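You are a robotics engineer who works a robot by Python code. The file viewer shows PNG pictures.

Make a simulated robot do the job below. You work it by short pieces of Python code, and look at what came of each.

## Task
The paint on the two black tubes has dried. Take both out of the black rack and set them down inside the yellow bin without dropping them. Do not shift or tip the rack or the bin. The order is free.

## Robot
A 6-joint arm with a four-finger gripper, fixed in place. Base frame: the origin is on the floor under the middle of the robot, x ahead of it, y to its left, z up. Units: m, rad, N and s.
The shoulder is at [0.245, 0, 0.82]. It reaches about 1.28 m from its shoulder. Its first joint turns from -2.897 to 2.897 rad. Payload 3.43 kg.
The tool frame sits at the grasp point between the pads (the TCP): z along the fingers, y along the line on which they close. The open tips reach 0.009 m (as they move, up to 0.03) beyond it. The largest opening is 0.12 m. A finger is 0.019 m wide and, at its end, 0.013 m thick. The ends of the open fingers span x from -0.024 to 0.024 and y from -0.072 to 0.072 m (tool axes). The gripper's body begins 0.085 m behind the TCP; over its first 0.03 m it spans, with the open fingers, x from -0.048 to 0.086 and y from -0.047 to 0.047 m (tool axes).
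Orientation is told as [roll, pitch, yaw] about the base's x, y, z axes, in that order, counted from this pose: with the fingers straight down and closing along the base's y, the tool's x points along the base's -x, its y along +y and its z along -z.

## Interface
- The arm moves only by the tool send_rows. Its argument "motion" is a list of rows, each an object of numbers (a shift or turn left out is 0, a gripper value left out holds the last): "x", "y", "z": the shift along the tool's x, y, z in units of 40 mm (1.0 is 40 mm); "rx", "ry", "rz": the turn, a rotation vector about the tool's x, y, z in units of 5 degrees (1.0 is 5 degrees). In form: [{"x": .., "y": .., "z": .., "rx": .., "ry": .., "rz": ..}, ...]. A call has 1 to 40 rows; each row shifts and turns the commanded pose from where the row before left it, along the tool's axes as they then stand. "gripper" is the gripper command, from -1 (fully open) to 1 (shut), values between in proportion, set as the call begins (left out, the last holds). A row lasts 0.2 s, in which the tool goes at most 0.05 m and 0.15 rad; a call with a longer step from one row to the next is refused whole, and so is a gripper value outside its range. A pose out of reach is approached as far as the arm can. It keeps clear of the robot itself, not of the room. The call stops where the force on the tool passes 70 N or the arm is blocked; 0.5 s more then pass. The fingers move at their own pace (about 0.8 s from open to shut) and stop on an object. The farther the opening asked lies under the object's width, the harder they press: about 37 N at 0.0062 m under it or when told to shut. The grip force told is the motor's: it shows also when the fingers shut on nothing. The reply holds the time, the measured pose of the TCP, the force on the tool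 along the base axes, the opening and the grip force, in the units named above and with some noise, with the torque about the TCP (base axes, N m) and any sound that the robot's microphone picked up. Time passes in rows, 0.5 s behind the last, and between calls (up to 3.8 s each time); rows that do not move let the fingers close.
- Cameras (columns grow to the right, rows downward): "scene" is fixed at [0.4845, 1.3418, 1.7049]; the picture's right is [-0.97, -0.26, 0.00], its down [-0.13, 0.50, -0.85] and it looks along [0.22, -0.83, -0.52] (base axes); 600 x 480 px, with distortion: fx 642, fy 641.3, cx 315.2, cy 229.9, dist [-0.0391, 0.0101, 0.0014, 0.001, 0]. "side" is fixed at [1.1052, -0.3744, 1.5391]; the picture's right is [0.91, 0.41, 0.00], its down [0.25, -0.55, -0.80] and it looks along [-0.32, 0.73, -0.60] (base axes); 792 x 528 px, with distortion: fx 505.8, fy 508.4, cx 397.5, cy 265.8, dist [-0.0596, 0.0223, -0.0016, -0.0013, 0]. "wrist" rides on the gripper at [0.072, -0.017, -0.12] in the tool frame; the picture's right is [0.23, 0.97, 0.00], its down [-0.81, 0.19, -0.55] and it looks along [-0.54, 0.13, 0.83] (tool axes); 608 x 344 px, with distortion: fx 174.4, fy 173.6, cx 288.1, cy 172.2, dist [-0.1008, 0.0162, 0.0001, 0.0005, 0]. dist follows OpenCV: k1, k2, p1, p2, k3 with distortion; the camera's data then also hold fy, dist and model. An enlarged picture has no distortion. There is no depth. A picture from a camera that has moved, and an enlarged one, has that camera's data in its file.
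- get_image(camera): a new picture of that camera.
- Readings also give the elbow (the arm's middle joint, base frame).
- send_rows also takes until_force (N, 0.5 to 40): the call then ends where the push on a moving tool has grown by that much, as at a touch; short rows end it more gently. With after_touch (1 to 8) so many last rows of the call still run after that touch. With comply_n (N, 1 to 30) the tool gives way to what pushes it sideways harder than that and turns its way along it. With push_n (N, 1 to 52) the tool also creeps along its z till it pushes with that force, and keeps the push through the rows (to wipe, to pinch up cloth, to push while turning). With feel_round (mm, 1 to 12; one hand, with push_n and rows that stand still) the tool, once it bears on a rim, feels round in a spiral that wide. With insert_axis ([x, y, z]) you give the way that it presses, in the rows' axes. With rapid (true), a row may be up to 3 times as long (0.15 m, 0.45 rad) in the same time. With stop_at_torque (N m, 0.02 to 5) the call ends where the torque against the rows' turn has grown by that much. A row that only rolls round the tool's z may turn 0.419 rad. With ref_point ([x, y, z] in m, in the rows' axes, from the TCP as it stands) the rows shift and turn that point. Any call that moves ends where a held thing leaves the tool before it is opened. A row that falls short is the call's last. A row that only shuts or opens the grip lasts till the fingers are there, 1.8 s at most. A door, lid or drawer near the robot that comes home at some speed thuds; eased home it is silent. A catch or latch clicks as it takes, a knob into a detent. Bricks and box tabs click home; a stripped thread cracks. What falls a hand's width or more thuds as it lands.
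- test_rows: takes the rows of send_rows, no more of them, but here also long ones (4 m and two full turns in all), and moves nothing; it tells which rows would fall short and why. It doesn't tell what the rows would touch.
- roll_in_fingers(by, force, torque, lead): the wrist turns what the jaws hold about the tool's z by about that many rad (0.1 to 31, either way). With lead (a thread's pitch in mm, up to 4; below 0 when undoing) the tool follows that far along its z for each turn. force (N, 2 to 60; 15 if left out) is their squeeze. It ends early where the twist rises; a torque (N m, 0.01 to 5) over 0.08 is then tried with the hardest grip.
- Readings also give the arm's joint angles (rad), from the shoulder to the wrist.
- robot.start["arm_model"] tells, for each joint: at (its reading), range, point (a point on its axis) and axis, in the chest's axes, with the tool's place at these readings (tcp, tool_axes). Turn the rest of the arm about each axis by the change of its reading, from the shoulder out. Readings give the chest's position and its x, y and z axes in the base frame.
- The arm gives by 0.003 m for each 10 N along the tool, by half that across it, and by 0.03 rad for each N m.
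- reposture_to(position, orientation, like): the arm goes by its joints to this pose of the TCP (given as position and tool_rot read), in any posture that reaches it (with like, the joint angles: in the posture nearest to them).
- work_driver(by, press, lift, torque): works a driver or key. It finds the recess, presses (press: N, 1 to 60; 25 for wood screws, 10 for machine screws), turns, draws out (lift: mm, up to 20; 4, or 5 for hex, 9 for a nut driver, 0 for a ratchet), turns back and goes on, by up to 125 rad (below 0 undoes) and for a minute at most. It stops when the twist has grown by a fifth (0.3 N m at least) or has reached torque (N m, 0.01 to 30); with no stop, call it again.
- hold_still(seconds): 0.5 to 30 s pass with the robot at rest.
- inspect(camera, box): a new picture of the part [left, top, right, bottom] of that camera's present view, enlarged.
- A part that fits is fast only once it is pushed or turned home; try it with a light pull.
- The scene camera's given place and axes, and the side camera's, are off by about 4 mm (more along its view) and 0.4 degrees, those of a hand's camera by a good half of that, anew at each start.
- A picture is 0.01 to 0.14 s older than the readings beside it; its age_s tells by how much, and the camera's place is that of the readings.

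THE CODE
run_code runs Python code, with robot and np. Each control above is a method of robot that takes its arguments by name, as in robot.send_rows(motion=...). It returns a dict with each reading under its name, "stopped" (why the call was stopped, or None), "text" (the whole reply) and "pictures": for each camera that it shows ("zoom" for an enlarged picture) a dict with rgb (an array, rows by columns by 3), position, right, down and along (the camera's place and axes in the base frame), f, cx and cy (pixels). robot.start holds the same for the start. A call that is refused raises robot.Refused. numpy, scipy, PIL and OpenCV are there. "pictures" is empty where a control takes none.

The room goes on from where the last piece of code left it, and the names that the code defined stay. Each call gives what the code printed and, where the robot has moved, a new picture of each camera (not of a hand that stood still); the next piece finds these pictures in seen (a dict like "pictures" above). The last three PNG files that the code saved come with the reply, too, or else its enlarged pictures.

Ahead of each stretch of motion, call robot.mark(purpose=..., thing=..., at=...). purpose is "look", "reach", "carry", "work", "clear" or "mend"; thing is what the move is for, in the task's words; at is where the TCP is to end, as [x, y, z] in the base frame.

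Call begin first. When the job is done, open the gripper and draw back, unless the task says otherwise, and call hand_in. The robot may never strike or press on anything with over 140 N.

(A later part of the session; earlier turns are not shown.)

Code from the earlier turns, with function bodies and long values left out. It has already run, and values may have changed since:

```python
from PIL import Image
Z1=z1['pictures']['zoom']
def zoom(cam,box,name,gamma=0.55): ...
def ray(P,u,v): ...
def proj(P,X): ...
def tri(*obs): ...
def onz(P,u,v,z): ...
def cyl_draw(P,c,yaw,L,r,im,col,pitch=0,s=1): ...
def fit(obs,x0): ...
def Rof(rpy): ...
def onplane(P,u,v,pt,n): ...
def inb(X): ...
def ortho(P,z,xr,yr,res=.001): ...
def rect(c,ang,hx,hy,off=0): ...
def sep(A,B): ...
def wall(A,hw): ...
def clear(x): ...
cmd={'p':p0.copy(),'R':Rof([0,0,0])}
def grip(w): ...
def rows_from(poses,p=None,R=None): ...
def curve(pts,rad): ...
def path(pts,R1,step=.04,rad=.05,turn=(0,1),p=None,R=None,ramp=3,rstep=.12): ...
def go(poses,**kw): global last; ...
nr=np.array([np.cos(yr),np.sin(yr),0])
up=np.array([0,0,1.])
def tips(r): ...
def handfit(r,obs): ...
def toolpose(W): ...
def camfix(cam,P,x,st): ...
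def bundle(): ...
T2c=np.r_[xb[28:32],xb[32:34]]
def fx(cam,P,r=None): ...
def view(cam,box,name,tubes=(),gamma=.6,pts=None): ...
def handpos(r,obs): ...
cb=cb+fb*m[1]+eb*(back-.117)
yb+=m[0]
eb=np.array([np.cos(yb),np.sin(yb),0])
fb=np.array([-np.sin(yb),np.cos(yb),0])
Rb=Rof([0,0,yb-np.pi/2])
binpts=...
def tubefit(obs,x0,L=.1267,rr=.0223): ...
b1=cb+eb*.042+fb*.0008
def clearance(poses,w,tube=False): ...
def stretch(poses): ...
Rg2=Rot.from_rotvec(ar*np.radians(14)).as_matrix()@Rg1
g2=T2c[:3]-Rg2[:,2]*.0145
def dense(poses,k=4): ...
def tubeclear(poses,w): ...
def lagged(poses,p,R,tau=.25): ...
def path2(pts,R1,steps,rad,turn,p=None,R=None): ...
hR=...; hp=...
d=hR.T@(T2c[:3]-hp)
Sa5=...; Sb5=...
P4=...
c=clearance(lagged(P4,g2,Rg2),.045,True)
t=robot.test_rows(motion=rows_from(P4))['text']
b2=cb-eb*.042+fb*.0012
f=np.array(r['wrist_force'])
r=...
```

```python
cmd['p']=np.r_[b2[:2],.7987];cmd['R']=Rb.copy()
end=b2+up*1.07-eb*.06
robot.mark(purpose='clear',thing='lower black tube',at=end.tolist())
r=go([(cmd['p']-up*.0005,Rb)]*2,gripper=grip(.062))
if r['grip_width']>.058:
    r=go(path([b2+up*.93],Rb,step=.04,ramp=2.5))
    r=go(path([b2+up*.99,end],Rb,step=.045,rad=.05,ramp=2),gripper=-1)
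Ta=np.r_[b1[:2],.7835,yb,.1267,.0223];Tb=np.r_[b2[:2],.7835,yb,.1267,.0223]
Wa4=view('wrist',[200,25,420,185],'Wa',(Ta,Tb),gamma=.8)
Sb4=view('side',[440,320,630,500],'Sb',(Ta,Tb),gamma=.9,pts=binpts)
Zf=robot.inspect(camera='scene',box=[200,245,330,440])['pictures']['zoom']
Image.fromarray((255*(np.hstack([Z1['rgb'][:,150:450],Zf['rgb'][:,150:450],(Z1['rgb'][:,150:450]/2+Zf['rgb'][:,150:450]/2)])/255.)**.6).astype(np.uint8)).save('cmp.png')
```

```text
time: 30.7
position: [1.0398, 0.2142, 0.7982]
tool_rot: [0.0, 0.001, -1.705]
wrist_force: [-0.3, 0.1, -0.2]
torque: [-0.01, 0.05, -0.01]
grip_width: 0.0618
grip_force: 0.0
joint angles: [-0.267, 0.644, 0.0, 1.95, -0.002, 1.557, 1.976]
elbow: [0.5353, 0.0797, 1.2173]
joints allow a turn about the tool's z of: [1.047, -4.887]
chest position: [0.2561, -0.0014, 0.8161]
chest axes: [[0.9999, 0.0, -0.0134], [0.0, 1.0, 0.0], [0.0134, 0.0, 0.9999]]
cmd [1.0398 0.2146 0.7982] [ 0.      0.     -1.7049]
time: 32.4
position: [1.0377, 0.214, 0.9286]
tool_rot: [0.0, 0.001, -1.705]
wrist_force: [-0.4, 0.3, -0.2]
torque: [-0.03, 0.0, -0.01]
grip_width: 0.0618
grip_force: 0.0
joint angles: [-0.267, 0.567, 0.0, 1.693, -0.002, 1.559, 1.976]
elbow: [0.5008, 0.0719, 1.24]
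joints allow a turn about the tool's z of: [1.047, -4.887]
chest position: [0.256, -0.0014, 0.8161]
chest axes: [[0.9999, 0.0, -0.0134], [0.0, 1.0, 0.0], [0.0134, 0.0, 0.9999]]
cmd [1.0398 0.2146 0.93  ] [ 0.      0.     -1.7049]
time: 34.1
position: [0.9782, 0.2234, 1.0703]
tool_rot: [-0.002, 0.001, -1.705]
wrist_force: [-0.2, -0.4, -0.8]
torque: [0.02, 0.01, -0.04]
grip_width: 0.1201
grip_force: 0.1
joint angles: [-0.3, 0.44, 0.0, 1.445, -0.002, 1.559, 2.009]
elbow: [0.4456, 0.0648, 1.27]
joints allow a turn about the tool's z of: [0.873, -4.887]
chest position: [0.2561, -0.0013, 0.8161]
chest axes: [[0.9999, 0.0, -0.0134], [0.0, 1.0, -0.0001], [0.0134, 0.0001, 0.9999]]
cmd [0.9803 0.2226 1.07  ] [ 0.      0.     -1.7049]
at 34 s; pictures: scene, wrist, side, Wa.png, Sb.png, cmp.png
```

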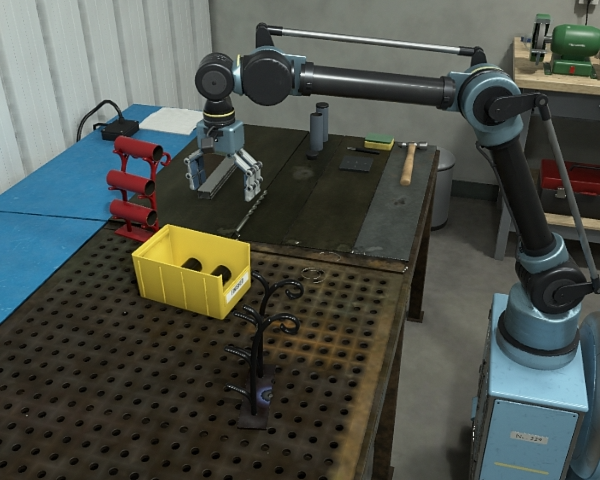

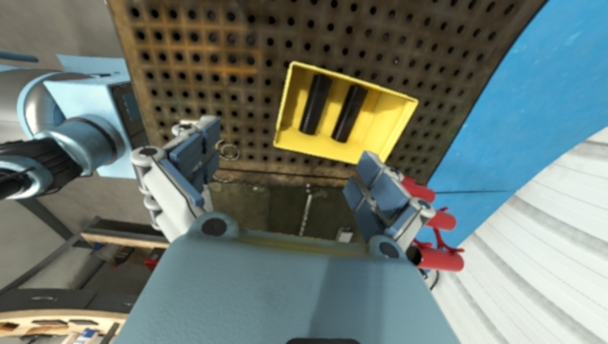

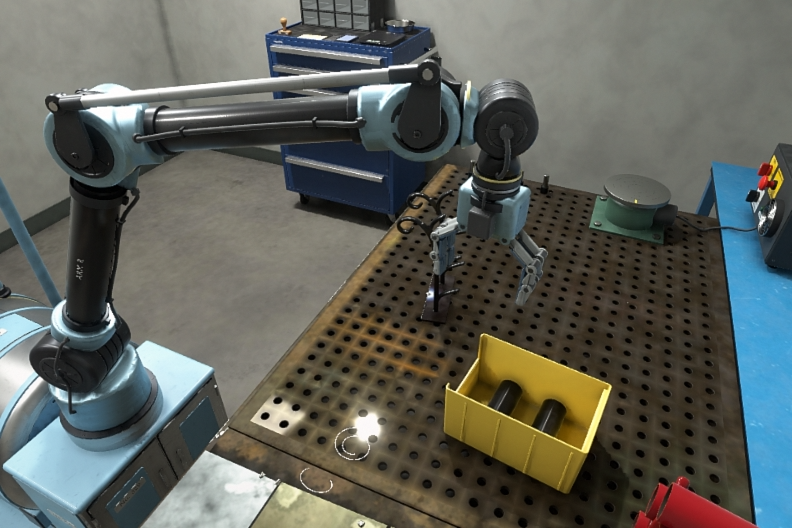

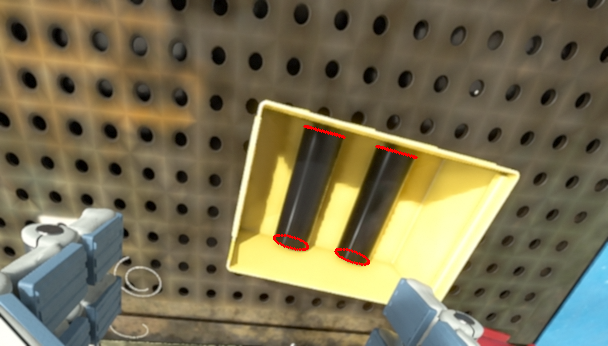

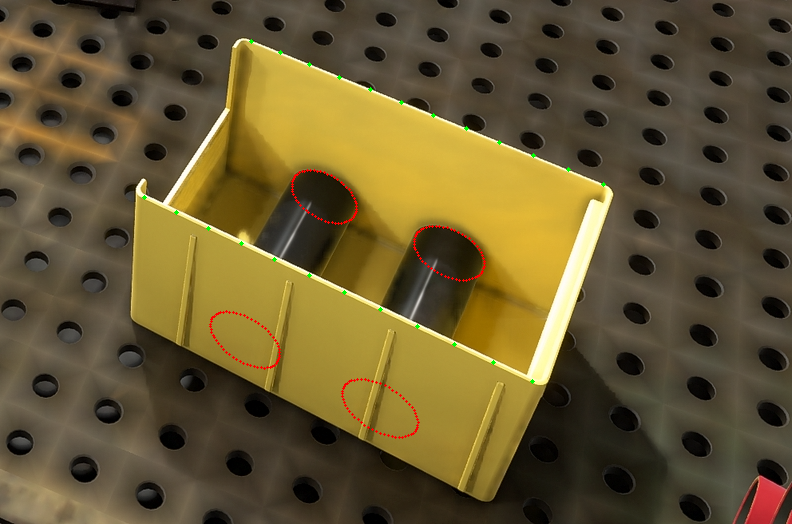

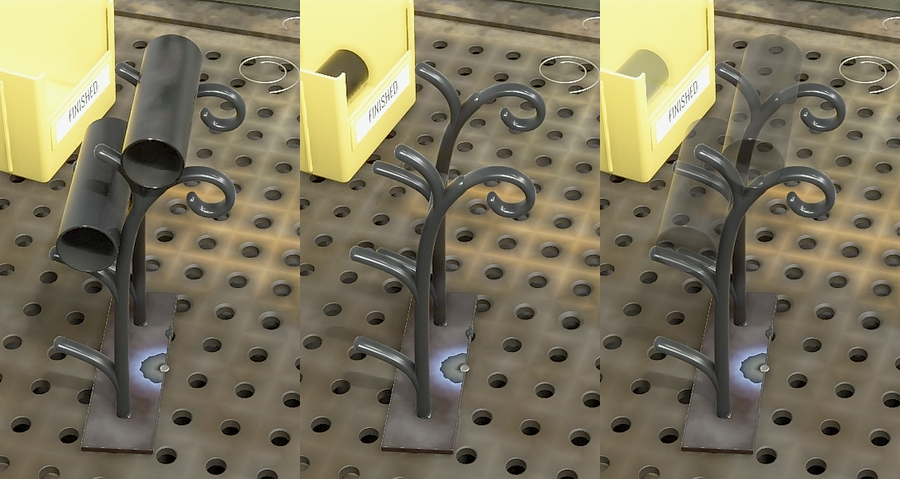

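Request:
hand_in()

```text
Handed in.
```

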